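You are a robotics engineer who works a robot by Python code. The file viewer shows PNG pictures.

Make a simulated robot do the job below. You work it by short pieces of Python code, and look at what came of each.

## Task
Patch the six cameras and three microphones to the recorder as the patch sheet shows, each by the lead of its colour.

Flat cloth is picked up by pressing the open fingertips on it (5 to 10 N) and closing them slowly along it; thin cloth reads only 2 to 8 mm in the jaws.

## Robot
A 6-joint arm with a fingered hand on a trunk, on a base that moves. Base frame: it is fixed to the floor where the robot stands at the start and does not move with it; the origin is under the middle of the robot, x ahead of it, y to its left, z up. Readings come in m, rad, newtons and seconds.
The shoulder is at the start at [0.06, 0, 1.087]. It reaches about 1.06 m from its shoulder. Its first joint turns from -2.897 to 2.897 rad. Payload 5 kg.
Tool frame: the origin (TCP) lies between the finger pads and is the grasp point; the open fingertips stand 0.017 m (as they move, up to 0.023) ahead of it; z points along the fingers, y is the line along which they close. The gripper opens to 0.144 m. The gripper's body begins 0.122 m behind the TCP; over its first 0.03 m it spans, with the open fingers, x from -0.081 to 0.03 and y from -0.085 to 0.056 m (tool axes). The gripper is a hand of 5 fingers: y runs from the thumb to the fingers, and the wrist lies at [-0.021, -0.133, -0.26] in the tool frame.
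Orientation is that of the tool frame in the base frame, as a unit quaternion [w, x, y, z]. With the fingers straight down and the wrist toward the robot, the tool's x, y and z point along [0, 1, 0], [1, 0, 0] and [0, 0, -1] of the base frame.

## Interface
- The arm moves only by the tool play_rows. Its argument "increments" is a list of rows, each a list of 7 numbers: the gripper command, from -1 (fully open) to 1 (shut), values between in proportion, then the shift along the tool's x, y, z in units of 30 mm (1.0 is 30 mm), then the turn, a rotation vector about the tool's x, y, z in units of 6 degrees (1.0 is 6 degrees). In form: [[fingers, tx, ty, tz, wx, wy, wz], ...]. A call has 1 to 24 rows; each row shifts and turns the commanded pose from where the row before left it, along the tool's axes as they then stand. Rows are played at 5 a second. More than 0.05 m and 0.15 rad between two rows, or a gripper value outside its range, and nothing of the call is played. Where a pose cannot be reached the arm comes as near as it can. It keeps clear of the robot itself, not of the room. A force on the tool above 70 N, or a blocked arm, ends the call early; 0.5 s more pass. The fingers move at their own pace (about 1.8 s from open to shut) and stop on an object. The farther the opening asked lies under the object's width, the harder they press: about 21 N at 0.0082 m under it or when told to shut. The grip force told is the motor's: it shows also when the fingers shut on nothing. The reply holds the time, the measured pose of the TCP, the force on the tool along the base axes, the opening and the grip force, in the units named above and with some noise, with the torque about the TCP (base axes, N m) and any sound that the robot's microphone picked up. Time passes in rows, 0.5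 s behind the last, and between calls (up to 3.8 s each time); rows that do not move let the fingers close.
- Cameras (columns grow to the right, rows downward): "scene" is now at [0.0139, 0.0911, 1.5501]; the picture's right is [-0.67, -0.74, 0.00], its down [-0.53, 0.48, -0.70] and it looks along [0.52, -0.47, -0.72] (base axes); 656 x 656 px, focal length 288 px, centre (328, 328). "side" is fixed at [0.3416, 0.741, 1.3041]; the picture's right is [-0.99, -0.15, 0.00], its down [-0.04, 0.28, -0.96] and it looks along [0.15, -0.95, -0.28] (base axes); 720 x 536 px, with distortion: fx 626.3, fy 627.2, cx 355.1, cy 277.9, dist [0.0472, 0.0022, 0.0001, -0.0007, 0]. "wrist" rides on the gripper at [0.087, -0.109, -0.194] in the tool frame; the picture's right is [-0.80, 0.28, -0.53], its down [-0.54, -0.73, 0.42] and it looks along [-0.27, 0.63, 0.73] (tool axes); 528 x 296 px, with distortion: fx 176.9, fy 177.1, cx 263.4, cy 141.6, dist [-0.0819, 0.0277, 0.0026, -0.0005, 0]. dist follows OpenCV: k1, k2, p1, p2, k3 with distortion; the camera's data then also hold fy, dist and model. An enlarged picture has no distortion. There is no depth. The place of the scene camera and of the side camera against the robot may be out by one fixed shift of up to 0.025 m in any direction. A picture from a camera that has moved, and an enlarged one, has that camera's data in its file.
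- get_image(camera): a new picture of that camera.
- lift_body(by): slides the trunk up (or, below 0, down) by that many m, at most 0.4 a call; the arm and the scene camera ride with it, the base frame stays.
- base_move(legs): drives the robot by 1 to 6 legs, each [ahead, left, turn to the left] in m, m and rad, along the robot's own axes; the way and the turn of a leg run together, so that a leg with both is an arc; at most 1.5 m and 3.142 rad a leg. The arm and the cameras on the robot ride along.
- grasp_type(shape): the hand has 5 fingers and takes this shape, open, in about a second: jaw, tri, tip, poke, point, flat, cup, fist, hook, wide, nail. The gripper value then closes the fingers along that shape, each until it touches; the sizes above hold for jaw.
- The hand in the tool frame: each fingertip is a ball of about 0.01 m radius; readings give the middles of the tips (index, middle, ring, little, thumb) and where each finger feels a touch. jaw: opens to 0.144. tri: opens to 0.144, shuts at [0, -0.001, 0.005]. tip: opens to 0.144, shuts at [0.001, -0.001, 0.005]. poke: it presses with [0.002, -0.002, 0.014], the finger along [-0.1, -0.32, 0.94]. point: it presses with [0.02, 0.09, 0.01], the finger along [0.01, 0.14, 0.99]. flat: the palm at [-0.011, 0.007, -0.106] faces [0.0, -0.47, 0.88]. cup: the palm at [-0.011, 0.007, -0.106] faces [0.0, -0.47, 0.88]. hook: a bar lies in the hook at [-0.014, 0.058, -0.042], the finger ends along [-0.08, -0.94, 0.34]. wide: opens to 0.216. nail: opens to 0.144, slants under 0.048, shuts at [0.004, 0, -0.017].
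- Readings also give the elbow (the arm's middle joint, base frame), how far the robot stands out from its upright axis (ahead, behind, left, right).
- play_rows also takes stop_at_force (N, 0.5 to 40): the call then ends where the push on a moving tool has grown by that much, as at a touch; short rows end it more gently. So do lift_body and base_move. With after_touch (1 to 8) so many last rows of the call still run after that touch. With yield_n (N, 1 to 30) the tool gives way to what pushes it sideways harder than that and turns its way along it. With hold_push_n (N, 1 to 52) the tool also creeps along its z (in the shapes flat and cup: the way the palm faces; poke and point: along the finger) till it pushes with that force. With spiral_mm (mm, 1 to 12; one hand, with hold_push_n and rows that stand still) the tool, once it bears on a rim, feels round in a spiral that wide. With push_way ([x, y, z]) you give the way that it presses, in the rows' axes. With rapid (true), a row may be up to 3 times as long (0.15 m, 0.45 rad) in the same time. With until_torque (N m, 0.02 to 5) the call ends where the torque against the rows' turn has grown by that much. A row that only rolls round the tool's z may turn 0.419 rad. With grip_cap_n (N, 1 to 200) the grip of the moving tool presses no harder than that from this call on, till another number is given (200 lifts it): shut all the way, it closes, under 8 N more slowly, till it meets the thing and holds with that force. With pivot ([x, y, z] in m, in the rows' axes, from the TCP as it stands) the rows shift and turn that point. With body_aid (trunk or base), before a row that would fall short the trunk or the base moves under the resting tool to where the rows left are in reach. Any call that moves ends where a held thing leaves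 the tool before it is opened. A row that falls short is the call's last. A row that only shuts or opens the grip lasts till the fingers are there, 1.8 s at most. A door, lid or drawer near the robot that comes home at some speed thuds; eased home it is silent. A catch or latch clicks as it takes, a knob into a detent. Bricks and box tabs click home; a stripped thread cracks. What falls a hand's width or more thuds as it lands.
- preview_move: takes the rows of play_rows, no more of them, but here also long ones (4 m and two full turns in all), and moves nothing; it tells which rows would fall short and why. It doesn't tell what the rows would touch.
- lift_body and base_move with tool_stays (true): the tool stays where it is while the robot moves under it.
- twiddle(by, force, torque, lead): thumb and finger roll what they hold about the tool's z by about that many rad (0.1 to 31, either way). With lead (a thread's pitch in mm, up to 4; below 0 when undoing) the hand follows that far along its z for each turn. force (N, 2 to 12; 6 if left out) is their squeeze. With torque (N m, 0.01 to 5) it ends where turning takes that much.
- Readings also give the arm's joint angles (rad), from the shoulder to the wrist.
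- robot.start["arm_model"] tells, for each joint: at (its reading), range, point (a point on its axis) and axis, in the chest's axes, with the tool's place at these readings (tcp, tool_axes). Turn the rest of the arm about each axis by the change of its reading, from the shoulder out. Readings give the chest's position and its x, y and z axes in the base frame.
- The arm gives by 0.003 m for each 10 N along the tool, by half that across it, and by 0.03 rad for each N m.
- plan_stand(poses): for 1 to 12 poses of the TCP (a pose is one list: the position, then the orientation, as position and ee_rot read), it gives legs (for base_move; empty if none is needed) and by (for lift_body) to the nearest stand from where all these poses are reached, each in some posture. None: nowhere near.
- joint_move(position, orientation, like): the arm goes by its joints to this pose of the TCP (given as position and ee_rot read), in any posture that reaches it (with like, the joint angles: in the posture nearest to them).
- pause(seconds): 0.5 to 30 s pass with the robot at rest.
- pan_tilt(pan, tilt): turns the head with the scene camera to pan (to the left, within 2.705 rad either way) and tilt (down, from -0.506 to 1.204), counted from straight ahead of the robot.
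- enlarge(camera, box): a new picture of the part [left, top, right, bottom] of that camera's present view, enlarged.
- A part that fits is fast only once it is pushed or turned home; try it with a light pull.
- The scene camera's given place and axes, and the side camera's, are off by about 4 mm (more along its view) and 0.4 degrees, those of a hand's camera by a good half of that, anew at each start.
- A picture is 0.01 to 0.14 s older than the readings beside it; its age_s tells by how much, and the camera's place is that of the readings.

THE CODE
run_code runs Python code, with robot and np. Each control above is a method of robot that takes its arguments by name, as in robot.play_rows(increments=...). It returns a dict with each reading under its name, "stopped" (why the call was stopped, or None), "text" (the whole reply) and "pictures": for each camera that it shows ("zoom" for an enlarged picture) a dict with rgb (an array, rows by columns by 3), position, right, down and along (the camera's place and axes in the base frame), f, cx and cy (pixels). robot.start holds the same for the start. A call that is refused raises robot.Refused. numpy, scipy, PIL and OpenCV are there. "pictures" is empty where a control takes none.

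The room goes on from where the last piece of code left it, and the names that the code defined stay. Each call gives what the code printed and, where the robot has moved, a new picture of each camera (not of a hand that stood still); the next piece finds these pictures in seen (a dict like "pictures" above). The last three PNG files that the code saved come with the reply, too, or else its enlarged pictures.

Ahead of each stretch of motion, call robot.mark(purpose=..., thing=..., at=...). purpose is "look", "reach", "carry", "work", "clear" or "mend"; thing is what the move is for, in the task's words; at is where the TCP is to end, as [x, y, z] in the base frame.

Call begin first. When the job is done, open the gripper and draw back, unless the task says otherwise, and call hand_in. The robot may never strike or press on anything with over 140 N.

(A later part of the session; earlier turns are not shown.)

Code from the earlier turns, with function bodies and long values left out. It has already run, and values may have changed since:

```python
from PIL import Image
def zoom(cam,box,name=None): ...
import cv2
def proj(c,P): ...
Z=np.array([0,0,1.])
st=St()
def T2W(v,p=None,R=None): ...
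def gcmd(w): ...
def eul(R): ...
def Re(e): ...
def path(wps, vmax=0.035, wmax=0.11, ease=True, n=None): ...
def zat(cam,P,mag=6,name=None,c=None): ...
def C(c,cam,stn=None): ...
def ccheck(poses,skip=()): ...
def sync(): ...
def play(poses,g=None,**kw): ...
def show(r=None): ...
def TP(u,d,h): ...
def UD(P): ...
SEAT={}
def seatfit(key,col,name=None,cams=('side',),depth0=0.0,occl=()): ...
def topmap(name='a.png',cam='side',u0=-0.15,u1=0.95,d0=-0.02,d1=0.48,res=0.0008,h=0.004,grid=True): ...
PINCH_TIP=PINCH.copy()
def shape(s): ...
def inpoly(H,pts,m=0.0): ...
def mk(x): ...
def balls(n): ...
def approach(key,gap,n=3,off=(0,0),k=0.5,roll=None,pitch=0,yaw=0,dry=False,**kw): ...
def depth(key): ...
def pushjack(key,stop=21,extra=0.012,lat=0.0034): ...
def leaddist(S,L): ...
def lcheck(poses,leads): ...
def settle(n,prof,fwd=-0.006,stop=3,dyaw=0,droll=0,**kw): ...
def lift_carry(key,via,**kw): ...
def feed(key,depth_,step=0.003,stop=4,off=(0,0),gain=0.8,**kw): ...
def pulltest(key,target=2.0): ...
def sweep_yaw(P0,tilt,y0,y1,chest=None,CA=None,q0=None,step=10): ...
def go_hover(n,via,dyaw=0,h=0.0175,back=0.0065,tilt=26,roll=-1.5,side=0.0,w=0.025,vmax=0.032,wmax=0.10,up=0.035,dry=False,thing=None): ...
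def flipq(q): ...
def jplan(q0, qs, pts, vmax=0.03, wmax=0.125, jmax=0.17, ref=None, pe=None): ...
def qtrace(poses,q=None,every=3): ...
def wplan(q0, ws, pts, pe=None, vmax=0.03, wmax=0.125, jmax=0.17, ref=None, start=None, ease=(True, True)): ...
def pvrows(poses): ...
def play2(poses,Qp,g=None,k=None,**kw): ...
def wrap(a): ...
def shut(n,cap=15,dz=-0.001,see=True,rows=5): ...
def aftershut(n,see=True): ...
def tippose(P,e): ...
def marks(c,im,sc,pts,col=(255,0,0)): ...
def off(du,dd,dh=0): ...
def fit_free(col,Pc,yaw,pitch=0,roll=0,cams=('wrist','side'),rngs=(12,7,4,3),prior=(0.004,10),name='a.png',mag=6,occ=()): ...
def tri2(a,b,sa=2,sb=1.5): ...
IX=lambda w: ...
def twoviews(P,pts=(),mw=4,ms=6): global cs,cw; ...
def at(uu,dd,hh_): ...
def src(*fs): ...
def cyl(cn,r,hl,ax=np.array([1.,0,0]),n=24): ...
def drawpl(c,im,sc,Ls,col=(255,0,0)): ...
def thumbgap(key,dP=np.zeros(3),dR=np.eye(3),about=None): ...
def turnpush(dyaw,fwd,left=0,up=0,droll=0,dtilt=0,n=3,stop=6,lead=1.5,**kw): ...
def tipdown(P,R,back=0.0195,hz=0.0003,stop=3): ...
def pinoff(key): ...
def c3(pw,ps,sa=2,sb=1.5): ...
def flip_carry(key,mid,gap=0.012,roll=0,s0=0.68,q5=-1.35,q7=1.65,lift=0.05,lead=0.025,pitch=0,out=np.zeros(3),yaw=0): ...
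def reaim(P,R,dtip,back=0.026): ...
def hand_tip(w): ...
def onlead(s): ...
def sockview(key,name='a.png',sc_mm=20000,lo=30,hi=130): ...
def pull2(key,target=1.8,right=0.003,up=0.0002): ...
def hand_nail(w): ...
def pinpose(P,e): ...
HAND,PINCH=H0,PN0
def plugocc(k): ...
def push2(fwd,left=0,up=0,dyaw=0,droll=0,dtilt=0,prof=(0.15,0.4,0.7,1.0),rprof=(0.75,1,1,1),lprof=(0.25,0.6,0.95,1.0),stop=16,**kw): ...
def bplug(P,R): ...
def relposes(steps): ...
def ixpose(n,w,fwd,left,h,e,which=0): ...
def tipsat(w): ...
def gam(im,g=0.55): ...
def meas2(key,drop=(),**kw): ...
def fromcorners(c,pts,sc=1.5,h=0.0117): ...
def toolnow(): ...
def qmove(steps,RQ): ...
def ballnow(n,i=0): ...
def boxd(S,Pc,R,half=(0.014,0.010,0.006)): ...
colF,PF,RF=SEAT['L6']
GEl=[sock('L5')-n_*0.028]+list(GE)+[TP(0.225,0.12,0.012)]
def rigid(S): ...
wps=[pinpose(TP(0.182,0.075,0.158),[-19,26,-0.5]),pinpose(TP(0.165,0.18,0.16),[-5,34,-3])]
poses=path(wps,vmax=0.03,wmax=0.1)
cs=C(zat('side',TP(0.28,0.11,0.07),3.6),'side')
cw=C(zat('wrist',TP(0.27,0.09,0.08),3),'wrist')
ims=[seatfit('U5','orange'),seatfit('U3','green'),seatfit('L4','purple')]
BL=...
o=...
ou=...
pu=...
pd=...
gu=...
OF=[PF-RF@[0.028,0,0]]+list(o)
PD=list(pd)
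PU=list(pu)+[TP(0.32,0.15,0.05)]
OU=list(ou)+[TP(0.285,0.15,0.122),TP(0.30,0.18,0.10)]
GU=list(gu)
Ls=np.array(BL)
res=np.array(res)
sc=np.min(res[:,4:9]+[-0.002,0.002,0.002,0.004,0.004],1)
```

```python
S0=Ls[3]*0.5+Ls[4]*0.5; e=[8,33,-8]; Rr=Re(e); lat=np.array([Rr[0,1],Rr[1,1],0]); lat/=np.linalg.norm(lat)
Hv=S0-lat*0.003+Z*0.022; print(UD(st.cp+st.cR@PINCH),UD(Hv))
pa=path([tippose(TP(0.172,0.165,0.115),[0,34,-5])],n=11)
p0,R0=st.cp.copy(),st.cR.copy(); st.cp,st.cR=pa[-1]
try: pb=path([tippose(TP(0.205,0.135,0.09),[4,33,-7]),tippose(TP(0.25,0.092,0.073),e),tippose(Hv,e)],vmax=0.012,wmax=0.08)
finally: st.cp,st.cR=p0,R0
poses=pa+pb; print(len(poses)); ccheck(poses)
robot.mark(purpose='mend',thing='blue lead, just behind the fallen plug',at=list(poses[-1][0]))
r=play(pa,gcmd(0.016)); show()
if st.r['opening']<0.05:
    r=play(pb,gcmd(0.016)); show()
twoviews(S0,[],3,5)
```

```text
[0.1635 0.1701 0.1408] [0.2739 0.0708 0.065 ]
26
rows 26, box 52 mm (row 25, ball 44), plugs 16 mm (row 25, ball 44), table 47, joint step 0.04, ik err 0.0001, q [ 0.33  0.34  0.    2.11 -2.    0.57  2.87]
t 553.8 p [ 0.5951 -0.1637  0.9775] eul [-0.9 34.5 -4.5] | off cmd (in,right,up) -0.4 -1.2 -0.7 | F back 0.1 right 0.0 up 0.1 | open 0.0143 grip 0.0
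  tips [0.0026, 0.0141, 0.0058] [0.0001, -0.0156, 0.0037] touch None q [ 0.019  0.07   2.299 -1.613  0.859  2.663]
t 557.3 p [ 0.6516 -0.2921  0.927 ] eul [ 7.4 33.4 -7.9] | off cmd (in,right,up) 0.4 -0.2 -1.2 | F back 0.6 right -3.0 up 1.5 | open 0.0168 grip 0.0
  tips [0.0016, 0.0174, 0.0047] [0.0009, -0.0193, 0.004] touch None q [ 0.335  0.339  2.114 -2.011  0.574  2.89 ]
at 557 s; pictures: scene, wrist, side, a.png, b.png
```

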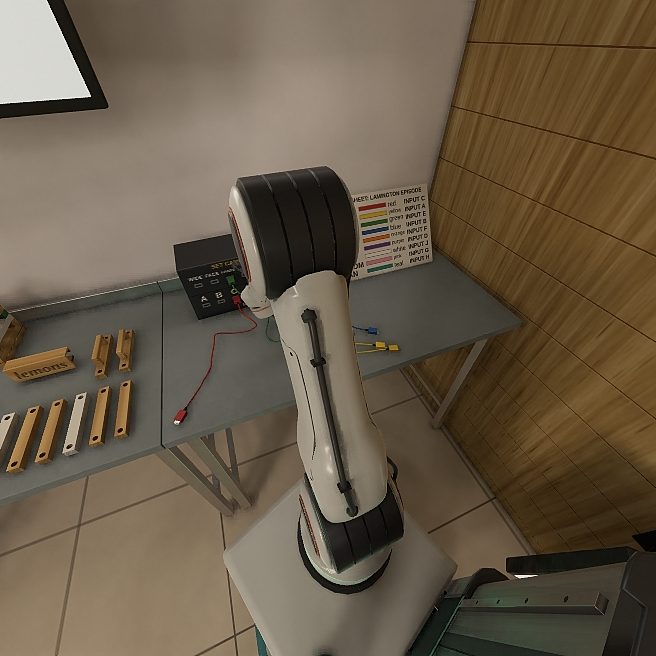

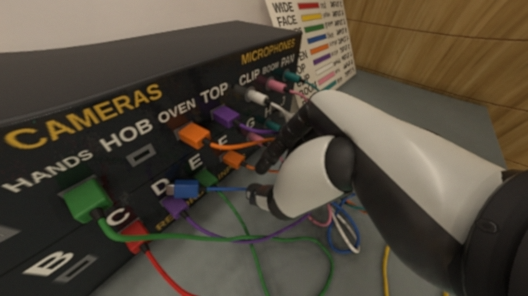

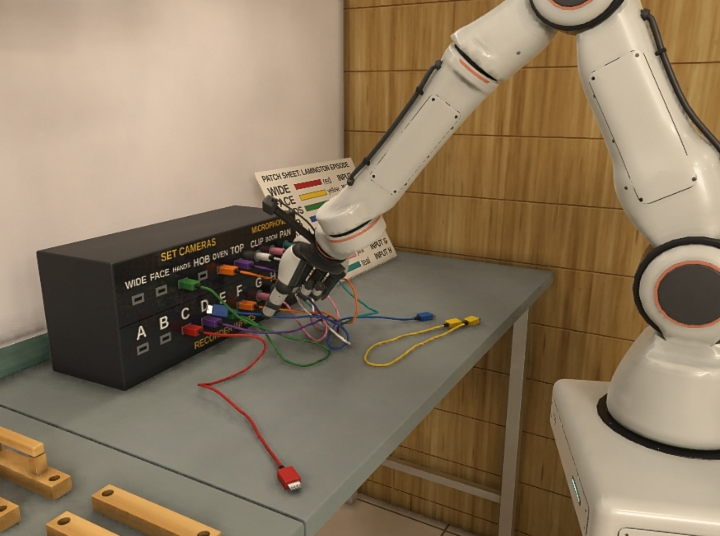

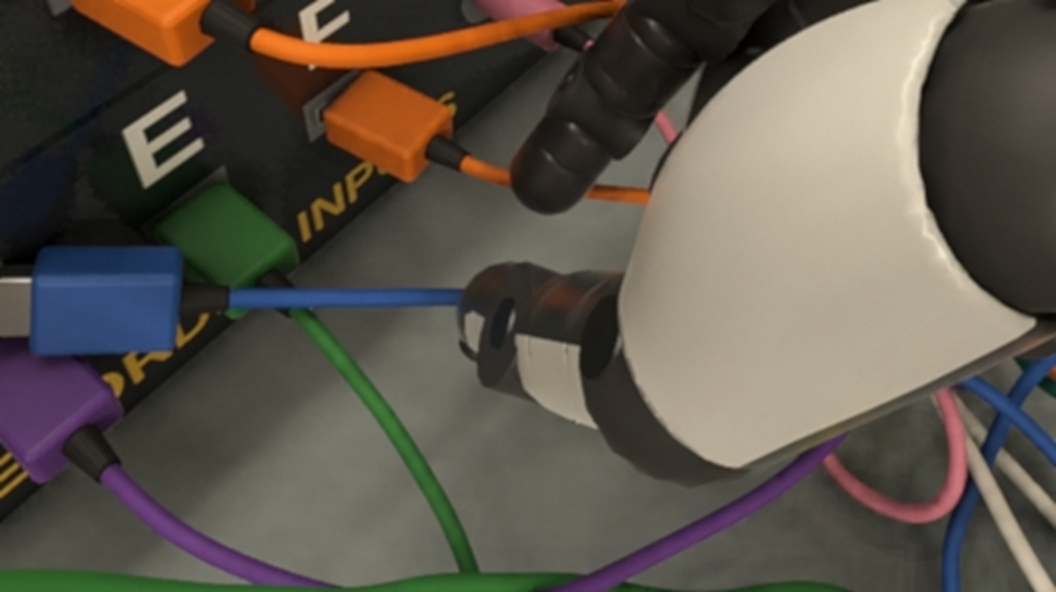

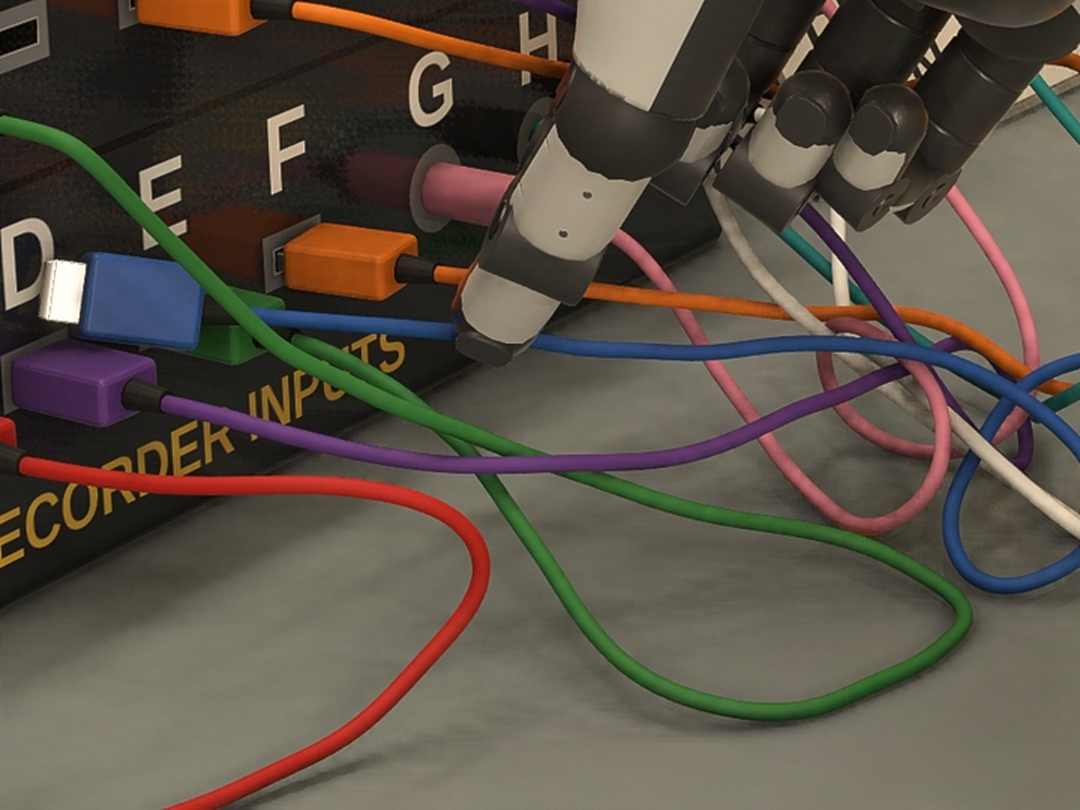

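```python
sv=dict(SEAT); ims=[seatfit('U5','orange'),seatfit('U6','purple'),seatfit('L6','orange')]; Image.fromarray(np.concatenate(ims,1)).save('c.png'); SEAT.update(sv)
Image.fromarray(gam(cv2.resize(zoom('wrist',[175,70,345,180])['rgb'],None,fx=2.2,fy=2.2,interpolation=cv2.INTER_CUBIC),0.75)).save('a.png')
Image.fromarray(gam(cv2.resize(zat('side',TP(0.33,0.14,0.08),3.6)['rgb'],None,fx=1.6,fy=1.6,interpolation=cv2.INTER_CUBIC),0.8)).save('b.png'); print(st.r['ft_force'],st.r['ft_torque'])
```

```text
U5 orange gap to panel 1.4 mm, right 0.0 up 0.3, yaw 7.3 pitch 1.3 roll -0.2 [90]
U6 purple gap to panel 0.2 mm, right 0.0 up 0.0, yaw 0.5 pitch 2.4 roll 0.6 [85]
L6 orange gap to panel 2.1 mm, right 0.0 up 0.4, yaw 9.0 pitch 0.9 roll 0.0 [85]
[0.4, 3.0, 1.5] [-0.14, -0.01, -0.01]
at 557 s; pictures: c.png, a.png, b.png
```

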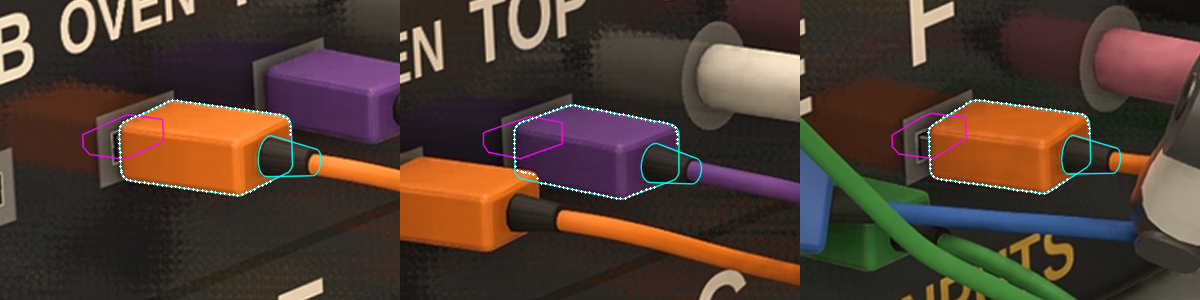

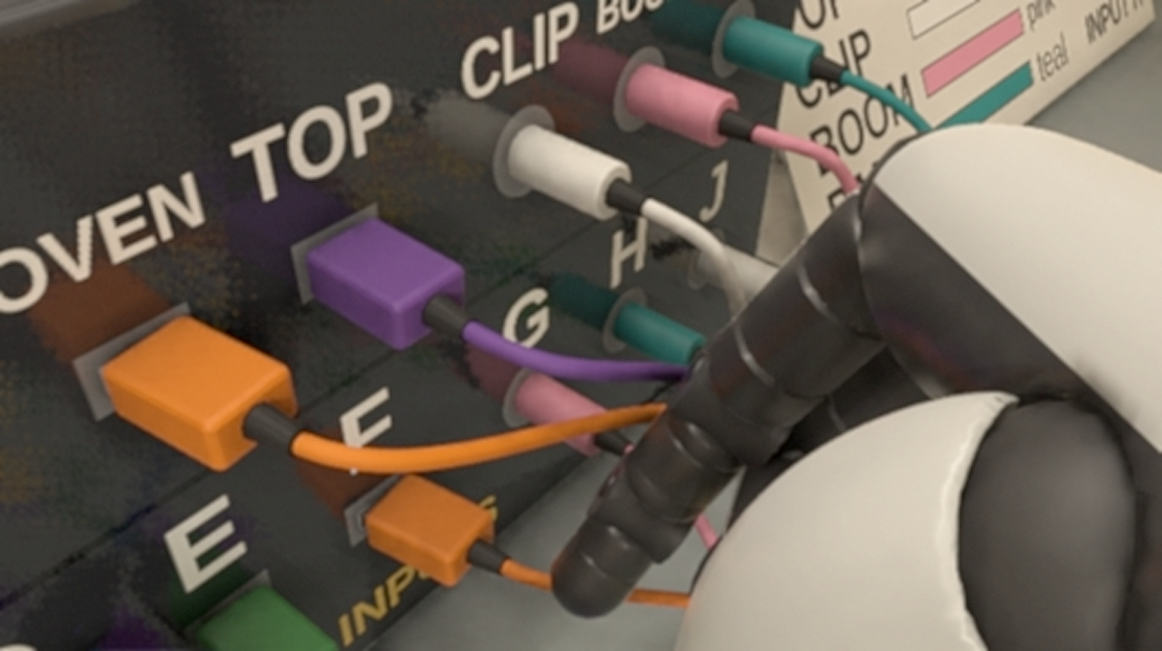

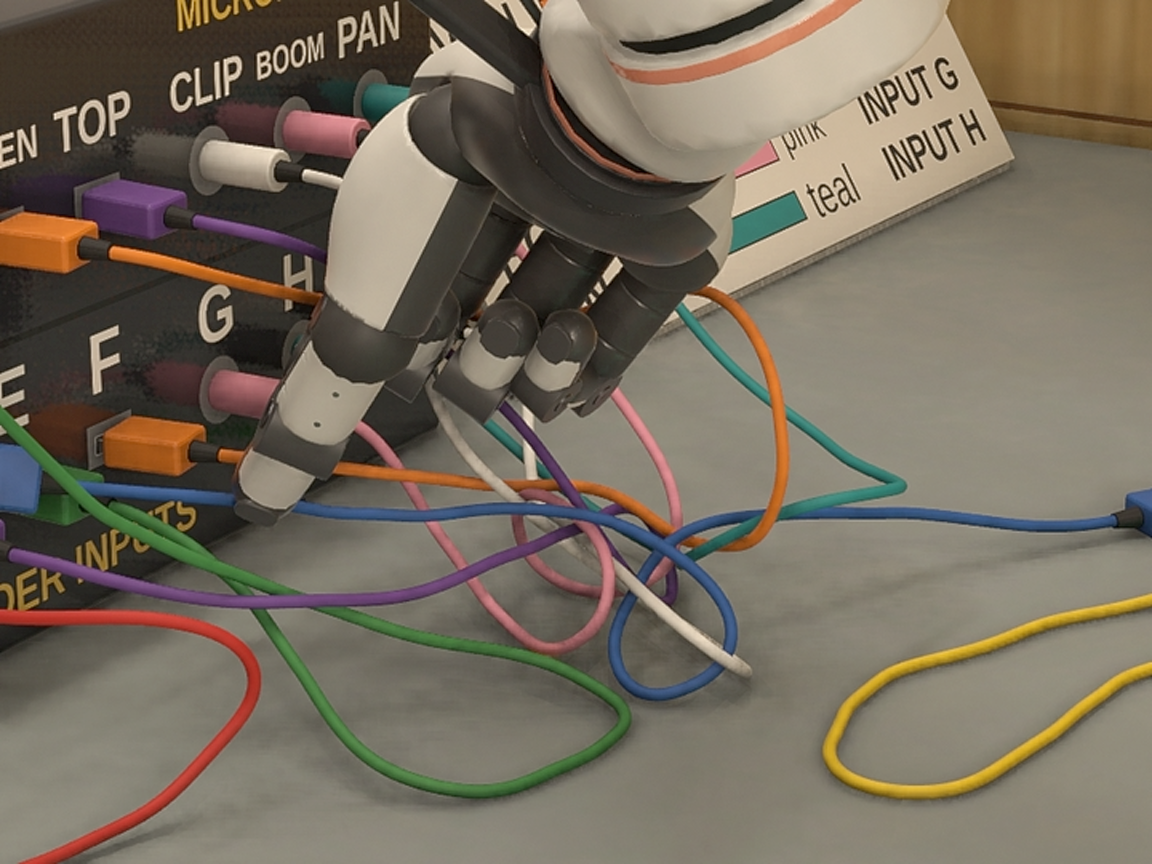

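```python
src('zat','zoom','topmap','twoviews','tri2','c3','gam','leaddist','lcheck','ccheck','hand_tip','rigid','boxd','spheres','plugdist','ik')
show()
```

```text
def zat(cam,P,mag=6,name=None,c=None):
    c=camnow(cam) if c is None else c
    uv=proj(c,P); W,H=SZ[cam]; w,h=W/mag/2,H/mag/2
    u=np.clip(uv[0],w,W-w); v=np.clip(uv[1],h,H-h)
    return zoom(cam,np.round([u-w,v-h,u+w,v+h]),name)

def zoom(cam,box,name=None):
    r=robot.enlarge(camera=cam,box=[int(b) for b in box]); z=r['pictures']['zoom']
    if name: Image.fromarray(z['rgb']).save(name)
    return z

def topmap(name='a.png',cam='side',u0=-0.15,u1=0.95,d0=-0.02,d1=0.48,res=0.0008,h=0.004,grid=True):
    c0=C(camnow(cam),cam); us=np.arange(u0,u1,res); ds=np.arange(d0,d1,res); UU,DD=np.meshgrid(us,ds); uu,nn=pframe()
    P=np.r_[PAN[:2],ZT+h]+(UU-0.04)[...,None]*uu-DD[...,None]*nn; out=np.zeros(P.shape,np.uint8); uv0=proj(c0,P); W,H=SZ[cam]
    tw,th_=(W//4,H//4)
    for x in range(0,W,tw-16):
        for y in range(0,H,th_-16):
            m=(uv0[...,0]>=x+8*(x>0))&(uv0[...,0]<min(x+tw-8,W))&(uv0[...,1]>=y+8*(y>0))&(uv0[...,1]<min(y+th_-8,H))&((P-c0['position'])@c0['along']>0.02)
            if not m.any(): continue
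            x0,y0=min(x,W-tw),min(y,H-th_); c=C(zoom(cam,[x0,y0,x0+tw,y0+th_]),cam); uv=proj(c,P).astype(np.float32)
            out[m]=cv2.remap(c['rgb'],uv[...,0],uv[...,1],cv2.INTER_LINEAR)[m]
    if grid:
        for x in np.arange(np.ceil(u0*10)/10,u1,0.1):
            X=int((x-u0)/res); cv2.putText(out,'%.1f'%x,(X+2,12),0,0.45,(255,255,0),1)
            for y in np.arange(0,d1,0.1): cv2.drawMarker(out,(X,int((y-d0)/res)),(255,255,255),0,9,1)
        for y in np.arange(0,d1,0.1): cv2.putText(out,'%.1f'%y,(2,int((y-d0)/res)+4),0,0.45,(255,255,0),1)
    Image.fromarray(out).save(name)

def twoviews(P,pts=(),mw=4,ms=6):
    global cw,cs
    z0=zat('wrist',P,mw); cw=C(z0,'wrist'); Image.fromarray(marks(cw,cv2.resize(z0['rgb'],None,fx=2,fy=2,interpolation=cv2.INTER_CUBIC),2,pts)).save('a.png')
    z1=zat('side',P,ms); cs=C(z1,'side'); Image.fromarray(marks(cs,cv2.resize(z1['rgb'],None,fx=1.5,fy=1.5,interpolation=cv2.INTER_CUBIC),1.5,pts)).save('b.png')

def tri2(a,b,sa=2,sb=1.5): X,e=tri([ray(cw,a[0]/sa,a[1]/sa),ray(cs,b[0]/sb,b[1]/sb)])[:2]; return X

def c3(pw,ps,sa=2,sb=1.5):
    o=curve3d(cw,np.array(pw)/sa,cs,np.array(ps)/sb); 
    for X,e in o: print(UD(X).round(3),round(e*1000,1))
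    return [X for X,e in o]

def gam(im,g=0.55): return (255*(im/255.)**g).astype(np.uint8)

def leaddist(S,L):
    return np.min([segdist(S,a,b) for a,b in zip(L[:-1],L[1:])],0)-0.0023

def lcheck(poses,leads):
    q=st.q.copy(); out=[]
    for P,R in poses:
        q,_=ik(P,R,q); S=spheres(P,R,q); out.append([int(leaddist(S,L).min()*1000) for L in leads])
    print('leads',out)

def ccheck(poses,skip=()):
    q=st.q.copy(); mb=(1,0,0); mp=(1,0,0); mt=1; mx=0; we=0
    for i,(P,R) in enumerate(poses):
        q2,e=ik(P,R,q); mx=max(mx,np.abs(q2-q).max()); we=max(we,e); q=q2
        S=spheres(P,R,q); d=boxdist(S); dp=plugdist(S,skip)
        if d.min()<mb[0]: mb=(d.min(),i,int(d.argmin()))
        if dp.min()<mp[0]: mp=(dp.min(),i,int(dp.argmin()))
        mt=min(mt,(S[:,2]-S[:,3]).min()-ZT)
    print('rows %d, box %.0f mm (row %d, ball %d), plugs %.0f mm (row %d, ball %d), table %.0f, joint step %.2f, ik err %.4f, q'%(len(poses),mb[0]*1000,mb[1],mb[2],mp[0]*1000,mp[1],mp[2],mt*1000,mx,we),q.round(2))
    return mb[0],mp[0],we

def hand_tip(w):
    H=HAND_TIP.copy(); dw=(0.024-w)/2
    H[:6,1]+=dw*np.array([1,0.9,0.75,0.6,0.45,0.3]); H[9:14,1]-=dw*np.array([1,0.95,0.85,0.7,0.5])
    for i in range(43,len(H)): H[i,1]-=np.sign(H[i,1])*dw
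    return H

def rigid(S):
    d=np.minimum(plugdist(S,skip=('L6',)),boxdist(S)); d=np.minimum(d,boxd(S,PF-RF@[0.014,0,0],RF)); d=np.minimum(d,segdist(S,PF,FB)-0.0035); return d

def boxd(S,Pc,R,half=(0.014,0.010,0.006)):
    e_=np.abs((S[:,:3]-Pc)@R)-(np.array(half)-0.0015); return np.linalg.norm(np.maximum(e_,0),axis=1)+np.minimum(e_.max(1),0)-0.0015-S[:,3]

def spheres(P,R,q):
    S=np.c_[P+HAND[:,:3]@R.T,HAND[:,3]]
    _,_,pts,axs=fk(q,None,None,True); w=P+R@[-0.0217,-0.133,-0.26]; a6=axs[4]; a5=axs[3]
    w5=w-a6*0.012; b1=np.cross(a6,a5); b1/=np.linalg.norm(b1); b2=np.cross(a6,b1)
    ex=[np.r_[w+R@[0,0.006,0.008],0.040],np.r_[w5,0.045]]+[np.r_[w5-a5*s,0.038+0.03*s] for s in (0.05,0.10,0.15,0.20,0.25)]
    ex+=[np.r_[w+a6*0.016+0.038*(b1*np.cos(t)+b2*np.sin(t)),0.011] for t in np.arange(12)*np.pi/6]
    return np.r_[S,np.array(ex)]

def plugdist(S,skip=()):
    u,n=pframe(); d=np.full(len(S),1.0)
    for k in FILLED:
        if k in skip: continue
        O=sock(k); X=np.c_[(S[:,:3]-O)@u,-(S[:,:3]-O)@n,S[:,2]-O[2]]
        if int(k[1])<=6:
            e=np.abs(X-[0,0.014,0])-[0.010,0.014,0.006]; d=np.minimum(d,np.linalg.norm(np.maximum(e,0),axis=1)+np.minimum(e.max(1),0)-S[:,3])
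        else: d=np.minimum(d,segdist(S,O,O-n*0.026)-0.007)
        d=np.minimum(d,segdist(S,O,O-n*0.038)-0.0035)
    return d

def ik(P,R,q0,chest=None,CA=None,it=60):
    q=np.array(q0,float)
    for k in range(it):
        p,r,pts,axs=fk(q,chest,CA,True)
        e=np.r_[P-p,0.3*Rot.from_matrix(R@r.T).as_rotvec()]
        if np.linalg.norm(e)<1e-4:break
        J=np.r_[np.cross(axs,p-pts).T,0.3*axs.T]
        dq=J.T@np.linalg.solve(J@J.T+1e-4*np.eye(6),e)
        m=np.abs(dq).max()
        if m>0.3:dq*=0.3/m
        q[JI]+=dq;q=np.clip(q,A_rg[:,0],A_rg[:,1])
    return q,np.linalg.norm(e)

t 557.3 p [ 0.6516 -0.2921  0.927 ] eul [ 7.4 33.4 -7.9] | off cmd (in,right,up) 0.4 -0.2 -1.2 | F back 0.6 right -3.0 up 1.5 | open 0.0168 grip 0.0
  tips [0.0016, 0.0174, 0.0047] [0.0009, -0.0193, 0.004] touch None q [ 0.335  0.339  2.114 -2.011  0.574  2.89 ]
at 557 s; pictures: none, as the robot has not moved
```

```python
twoviews(S0,[S0],mw=3,ms=4)
topmap('c.png',u0=-0.15,u1=0.65,d0=-0.02,d1=0.45,res=0.0008)
print(UD(S0),lat,Ls if len(np.shape(Ls))<3 else len(Ls))
```

```text
[0.2766 0.0696 0.043 ] [ 0.0632 -0.998   0.    ] [[ 0.7119 -0.26    0.9208]
 [ 0.6974 -0.2709  0.916 ]
 [ 0.6814 -0.2806  0.9115]
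 [ 0.6648 -0.2907  0.9054]
 [ 0.6437 -0.2986  0.9   ]
 [ 0.6208 -0.3026  0.8978]
 [ 0.5976 -0.3059  0.8986]
 [ 0.5745 -0.3061  0.9001]
 [ 0.5592 -0.3031  0.9   ]]
at 557 s; pictures: a.png, b.png, c.png
```

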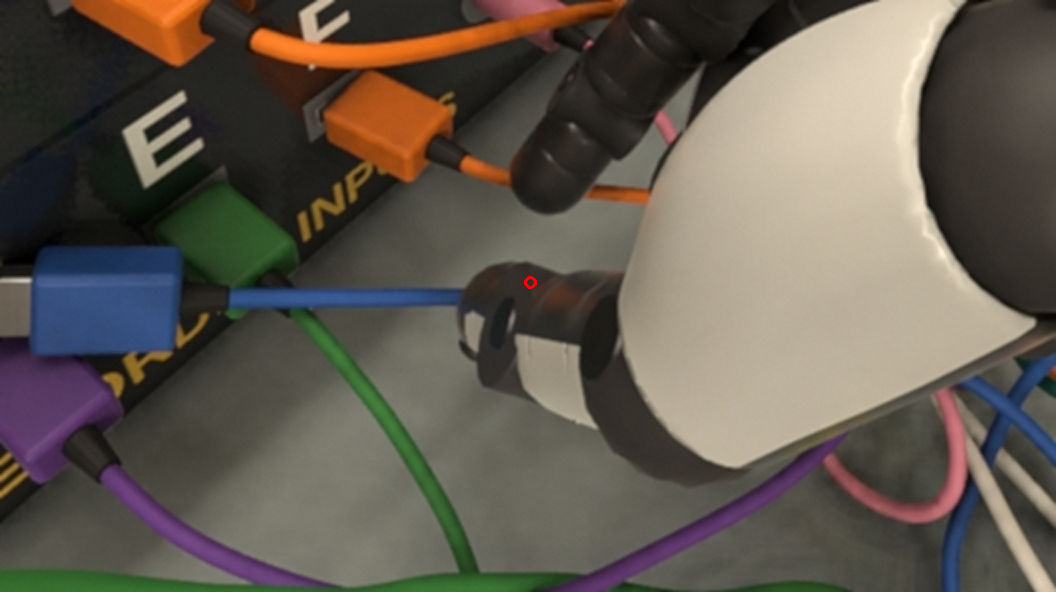

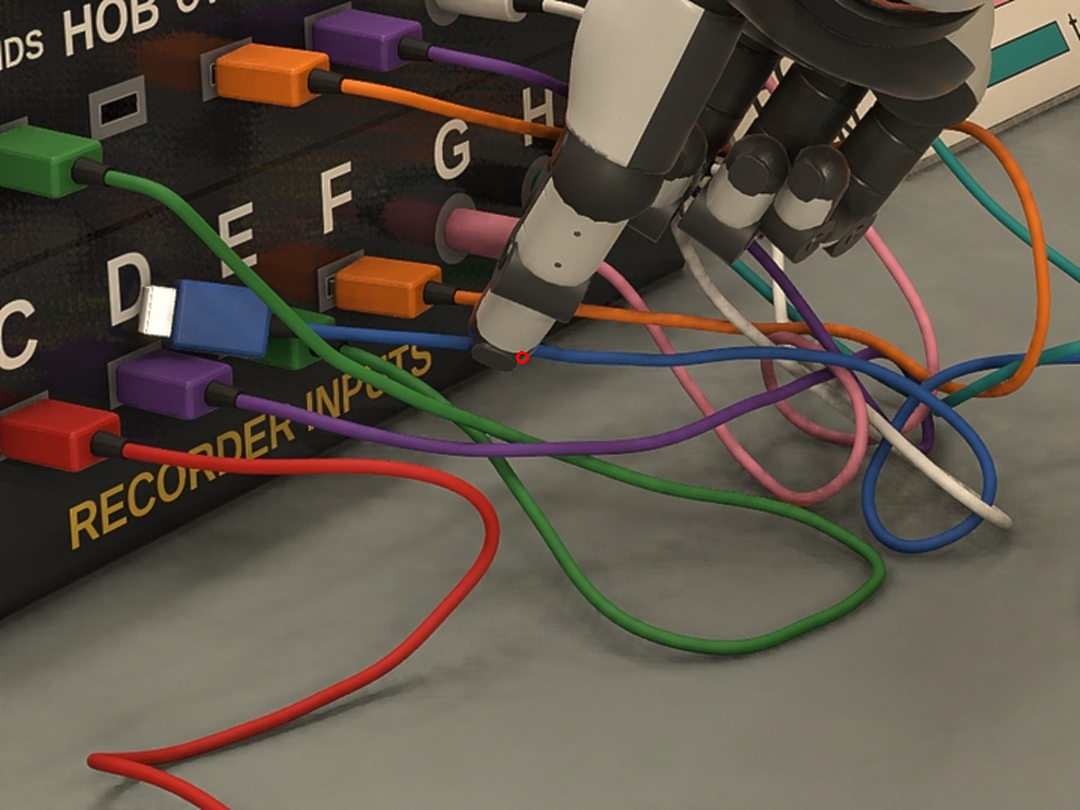

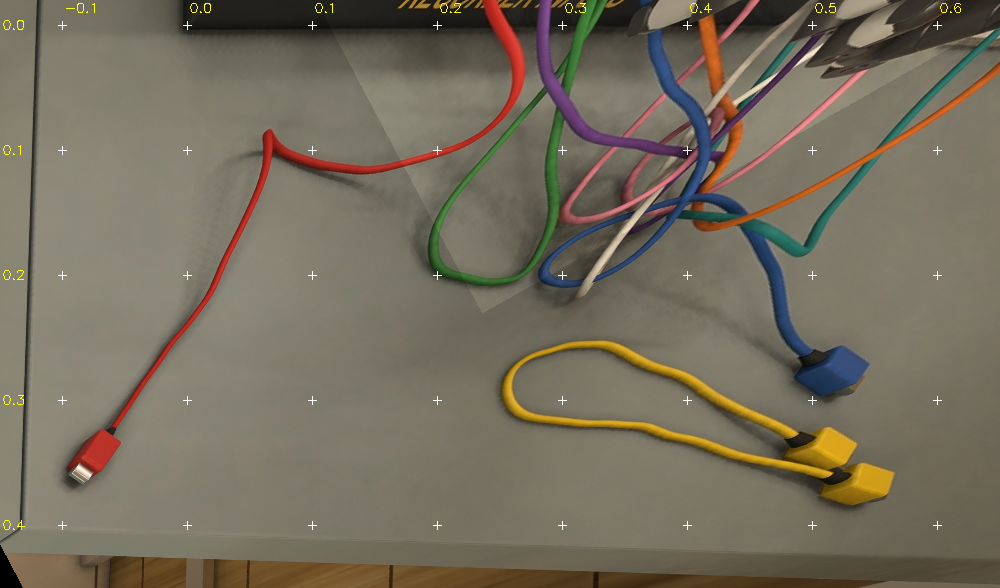

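```python
sync()
tgt=S0-lat*0.003+Z*0.001
P1,e1=tippose(tgt,eul(st.cR))
print(UD(st.cp+st.cR@PINCH_TIP),UD(tgt))
robot.mark(purpose='mend',thing='blue lead whose plug fell onto the plugs in D and E',at=list(P1))
poses=[(st.cp+(P1-st.cp)*s,st.cR) for s in (0.2,0.45,0.7,0.9,1.0)]
ccheck(poses)
r=play(poses,stop_at_force=3.5,grip_cap_n=8); show()
twoviews(S0,[S0],mw=3,ms=4)
```

```text
[0.2735 0.0713 0.0637] [0.2739 0.0708 0.044 ]
rows 5, box 52 mm (row 4, ball 44), plugs 15 mm (row 1, ball 9), table 26, joint step 0.02, ik err 0.0001, q [ 0.33  0.38  0.    2.11 -2.09  0.59  2.96]
t 558.6 p [ 0.6522 -0.2931  0.9081] eul [ 7.6 33.6 -7.9] | off cmd (in,right,up) 1.3 0.6 0.9 | F back -0.0 right -2.1 up 3.2 | open 0.0173 grip 0.0
  tips [0.0013, 0.0172, 0.0053] [0.0009, -0.0193, 0.004] touch None q [ 0.332  0.379  2.117 -2.089  0.593  2.972]
at 559 s; pictures: scene, wrist, side, a.png, b.png
```

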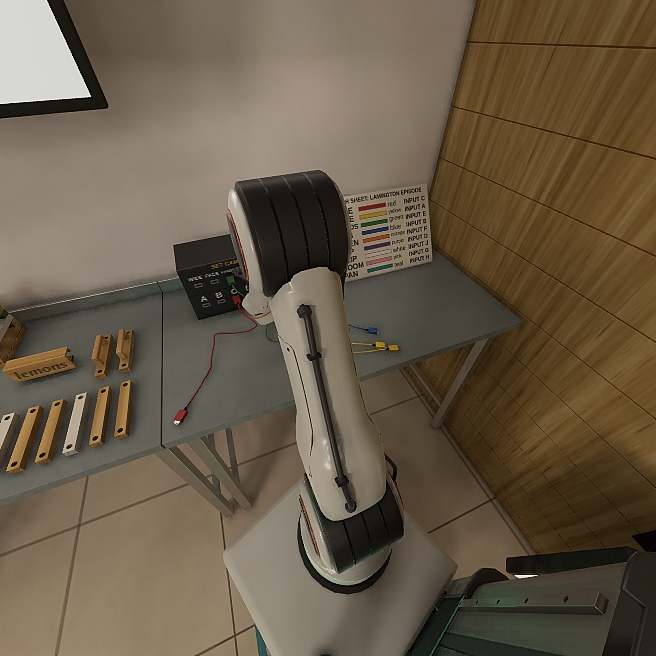

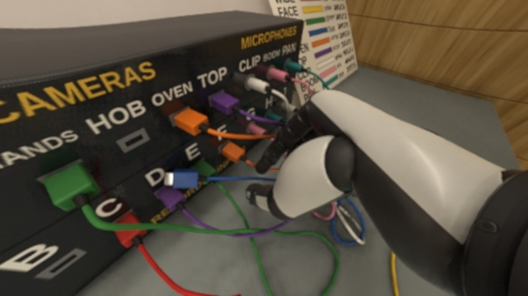

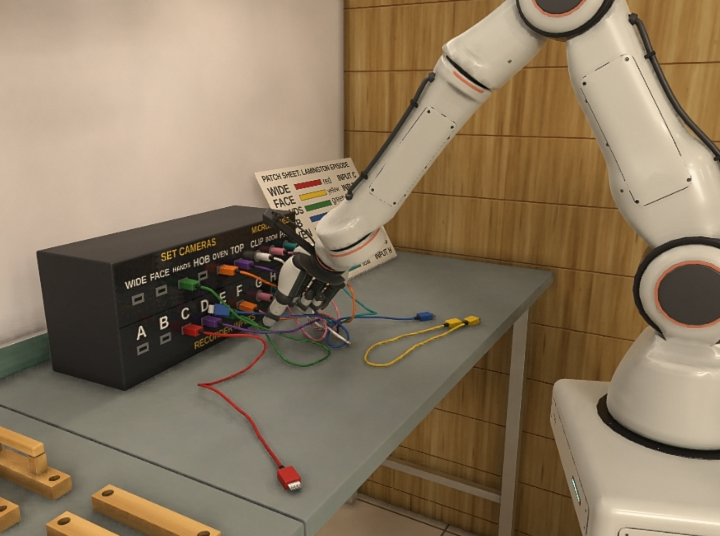

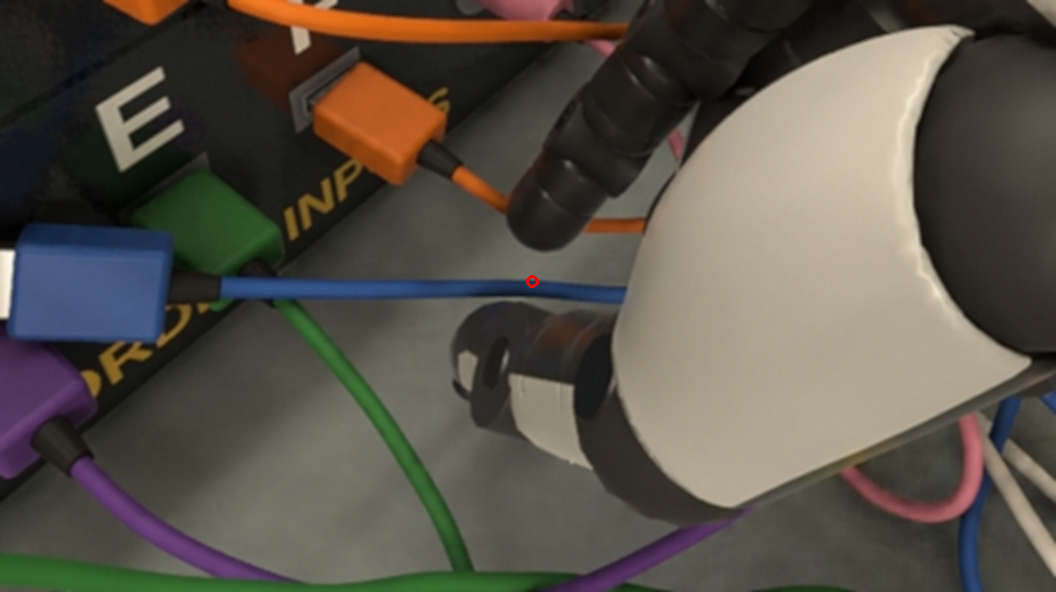

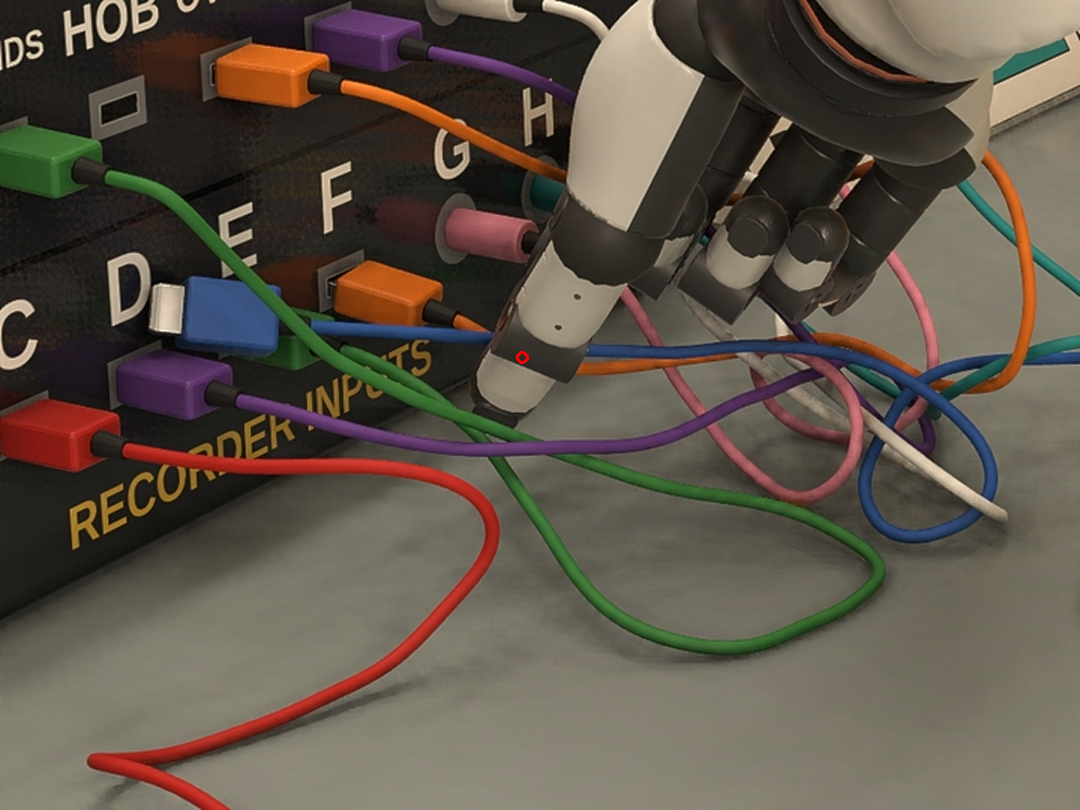

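```python
L=c3([(225,287),(300,288),(400,289),(500,288),(560,291),(620,296)],[(312,328),(360,330),(420,333),(490,338),(590,350),(680,352),(780,346)])
for i in (0,4): 
    b=T2W(st.r['fingertips'][i]); print(UD(b).round(4),proj(cs,b)*1.5,proj(cw,b)*2)
for X in L: print((st.R.T@(X-st.p)*1000).round(1))
print(PINCH_TIP)
```

```text
[0.225 0.031 0.062] 1.4
[0.235 0.041 0.06 ] 0.1
[0.25  0.055 0.057] 0.0
[0.266 0.07  0.052] 0.0
[0.275 0.079 0.049] 0.2
[0.285 0.089 0.046] 0.0
[0.2905 0.0617 0.0467] [526.428  327.7146] [542.7413 216.1338]
[0.2573 0.0764 0.0434] [502.3777 378.7323] [498.5196 353.3166]
[ 56.9 -30.3  17.2]
[ 44.5 -24.7  12.7]
[ 26.7 -17.    5.7]
[ 7.7 -8.  -0.5]
[-4.5 -3.1 -4.2]
[-17.2   1.4  -8.5]
[ 0.0005 -0.0007  0.0045]
at 559 s; pictures: none, as the robot has not moved
```

```python
sync()
d=st.cR@np.array([0,-0.0042,-0.0060])
poses=[(st.cp+d*s,st.cR) for s in (0.5,1,1,1,1,1,1)]
r=play(poses,g=[st.g,st.g,1,1,1,1,1],grip_cap_n=8); show()
twoviews(S0,[S0],mw=3,ms=4)
```

```text
t 561.7 p [ 0.6481 -0.2871  0.9127] eul [ 7.2 33.4 -7.7] | off cmd (in,right,up) -0.6 -0.7 1.3 | F back 0.1 right 0.1 up 0.2 | open 0.0 grip 8.0
  tips [0.0019, 0.006, 0.0063] [0.0003, -0.0075, 0.0045] touch None q [ 0.326  0.358  2.131 -2.065  0.592  2.955]
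at 562 s; pictures: scene, wrist, side, a.png, b.png
```

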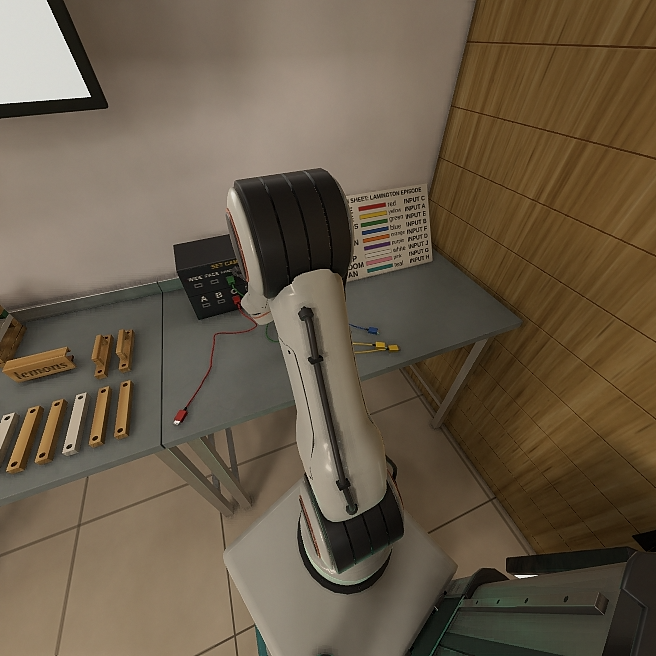

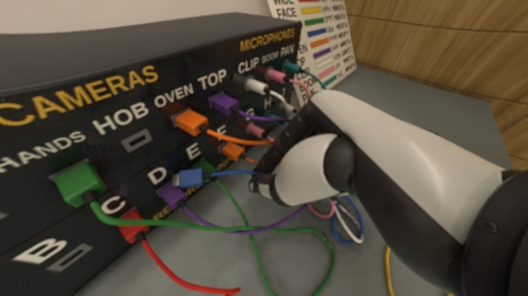

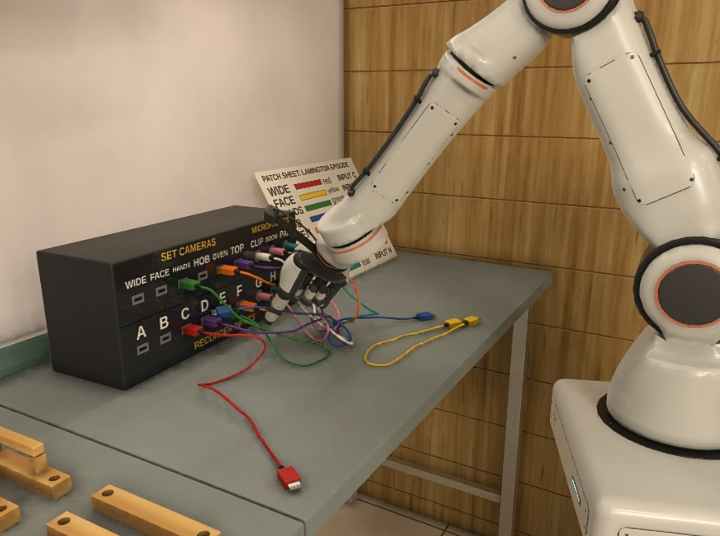

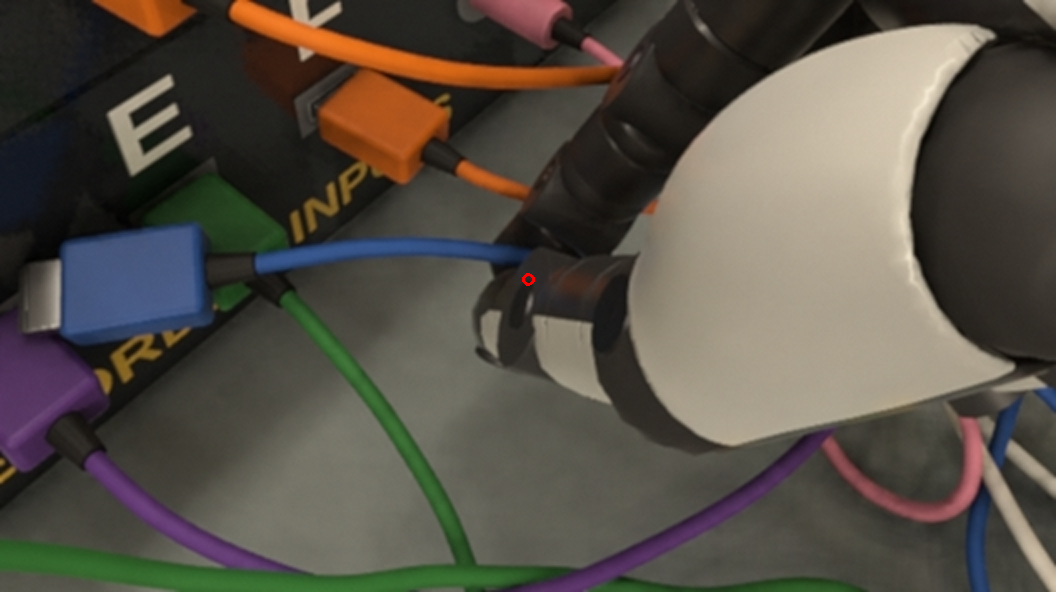

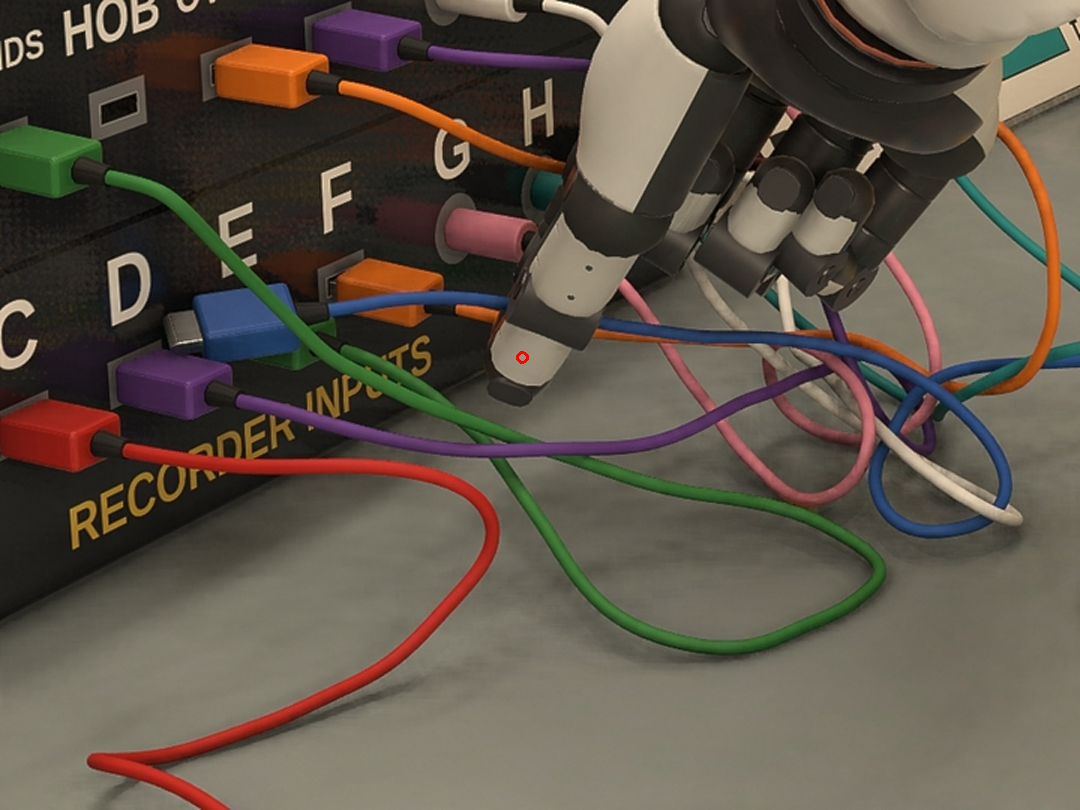

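```python
twoviews(st.p+st.R@PINCH_TIP,[],mw=5,ms=6)
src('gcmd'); print(st.g,gcmd(0.007))
```

```text
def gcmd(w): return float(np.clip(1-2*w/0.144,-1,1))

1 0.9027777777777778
at 562 s; pictures: a.png, b.png
```

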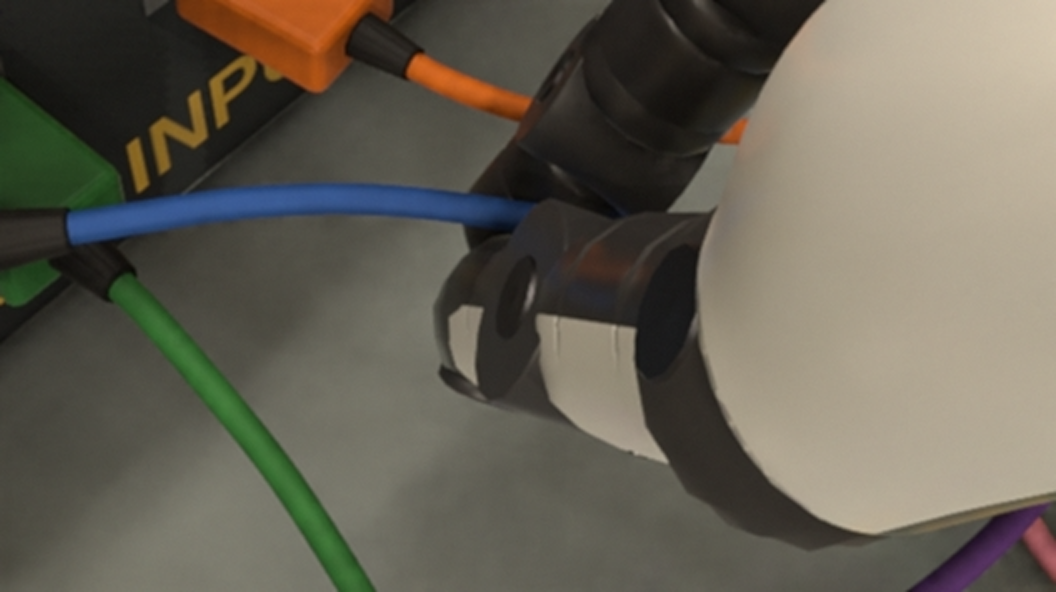

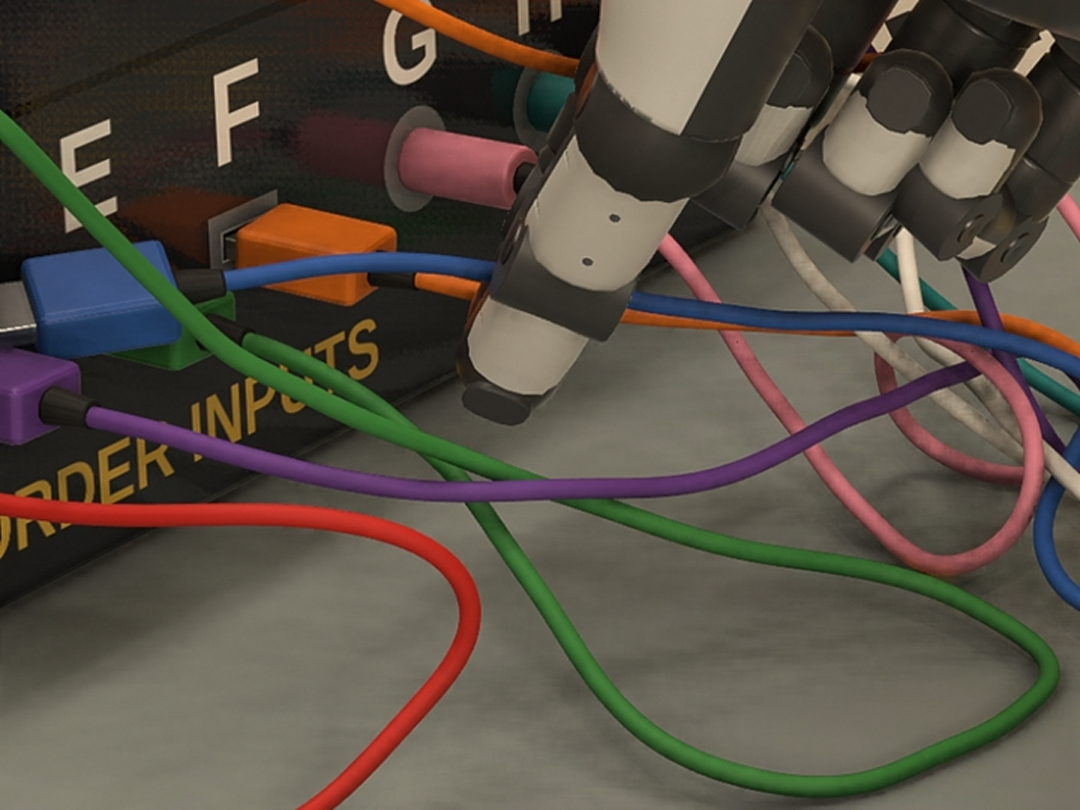

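```python
L=c3([(70,228),(200,207),(320,198),(440,204),(530,213),(610,222)],[(225,281),(300,272),(390,262),(490,269),(635,304),(750,319),(870,323)])
for X in L: print((st.R.T@(X-st.p)*1000).round(1))
```

```text
[0.23  0.034 0.066] 1.0
[0.243 0.043 0.066] 0.1
[0.253 0.054 0.066] 0.1
[0.264 0.065 0.064] 0.1
[0.272 0.074 0.061] 0.2
[0.28  0.081 0.058] 0.1
[ 55.6 -20.4  17.9]
[ 43.8 -12.1  12.1]
[31.9 -6.3  4.5]
[18.4 -1.5 -1.5]
[ 7.5  2.5 -4.9]
[-3.   6.6 -6.6]
at 562 s; pictures: none, as the robot has not moved
```

```python
sync(); print(UD(st.p+st.R@PINCH_TIP))
d=st.cR@np.array([0.0,-0.001,-0.0050])
poses=[(st.cp+d*s,st.cR) for s in (0.3,0.7,1,1)]
r=play(poses,g=gcmd(0.009)); show()
twoviews(st.p+st.R@PINCH_TIP,[st.p+st.R@PINCH_TIP],mw=5,ms=6)
```

```text
[0.2701 0.0753 0.0495]
t 563.3 p [ 0.6453 -0.2851  0.9154] eul [ 7.3 33.4 -7.6] | off cmd (in,right,up) 1.1 -1.5 -3.1 | F back -0.2 right -0.9 up -0.2 | open 0.011 grip 0.0
  tips [0.0002, 0.0163, 0.0059] [0.0001, -0.016, 0.0043] touch None q [ 0.325  0.346  2.14  -2.058  0.592  2.946]
at 563 s; pictures: scene, wrist, side, a.png, b.png
```

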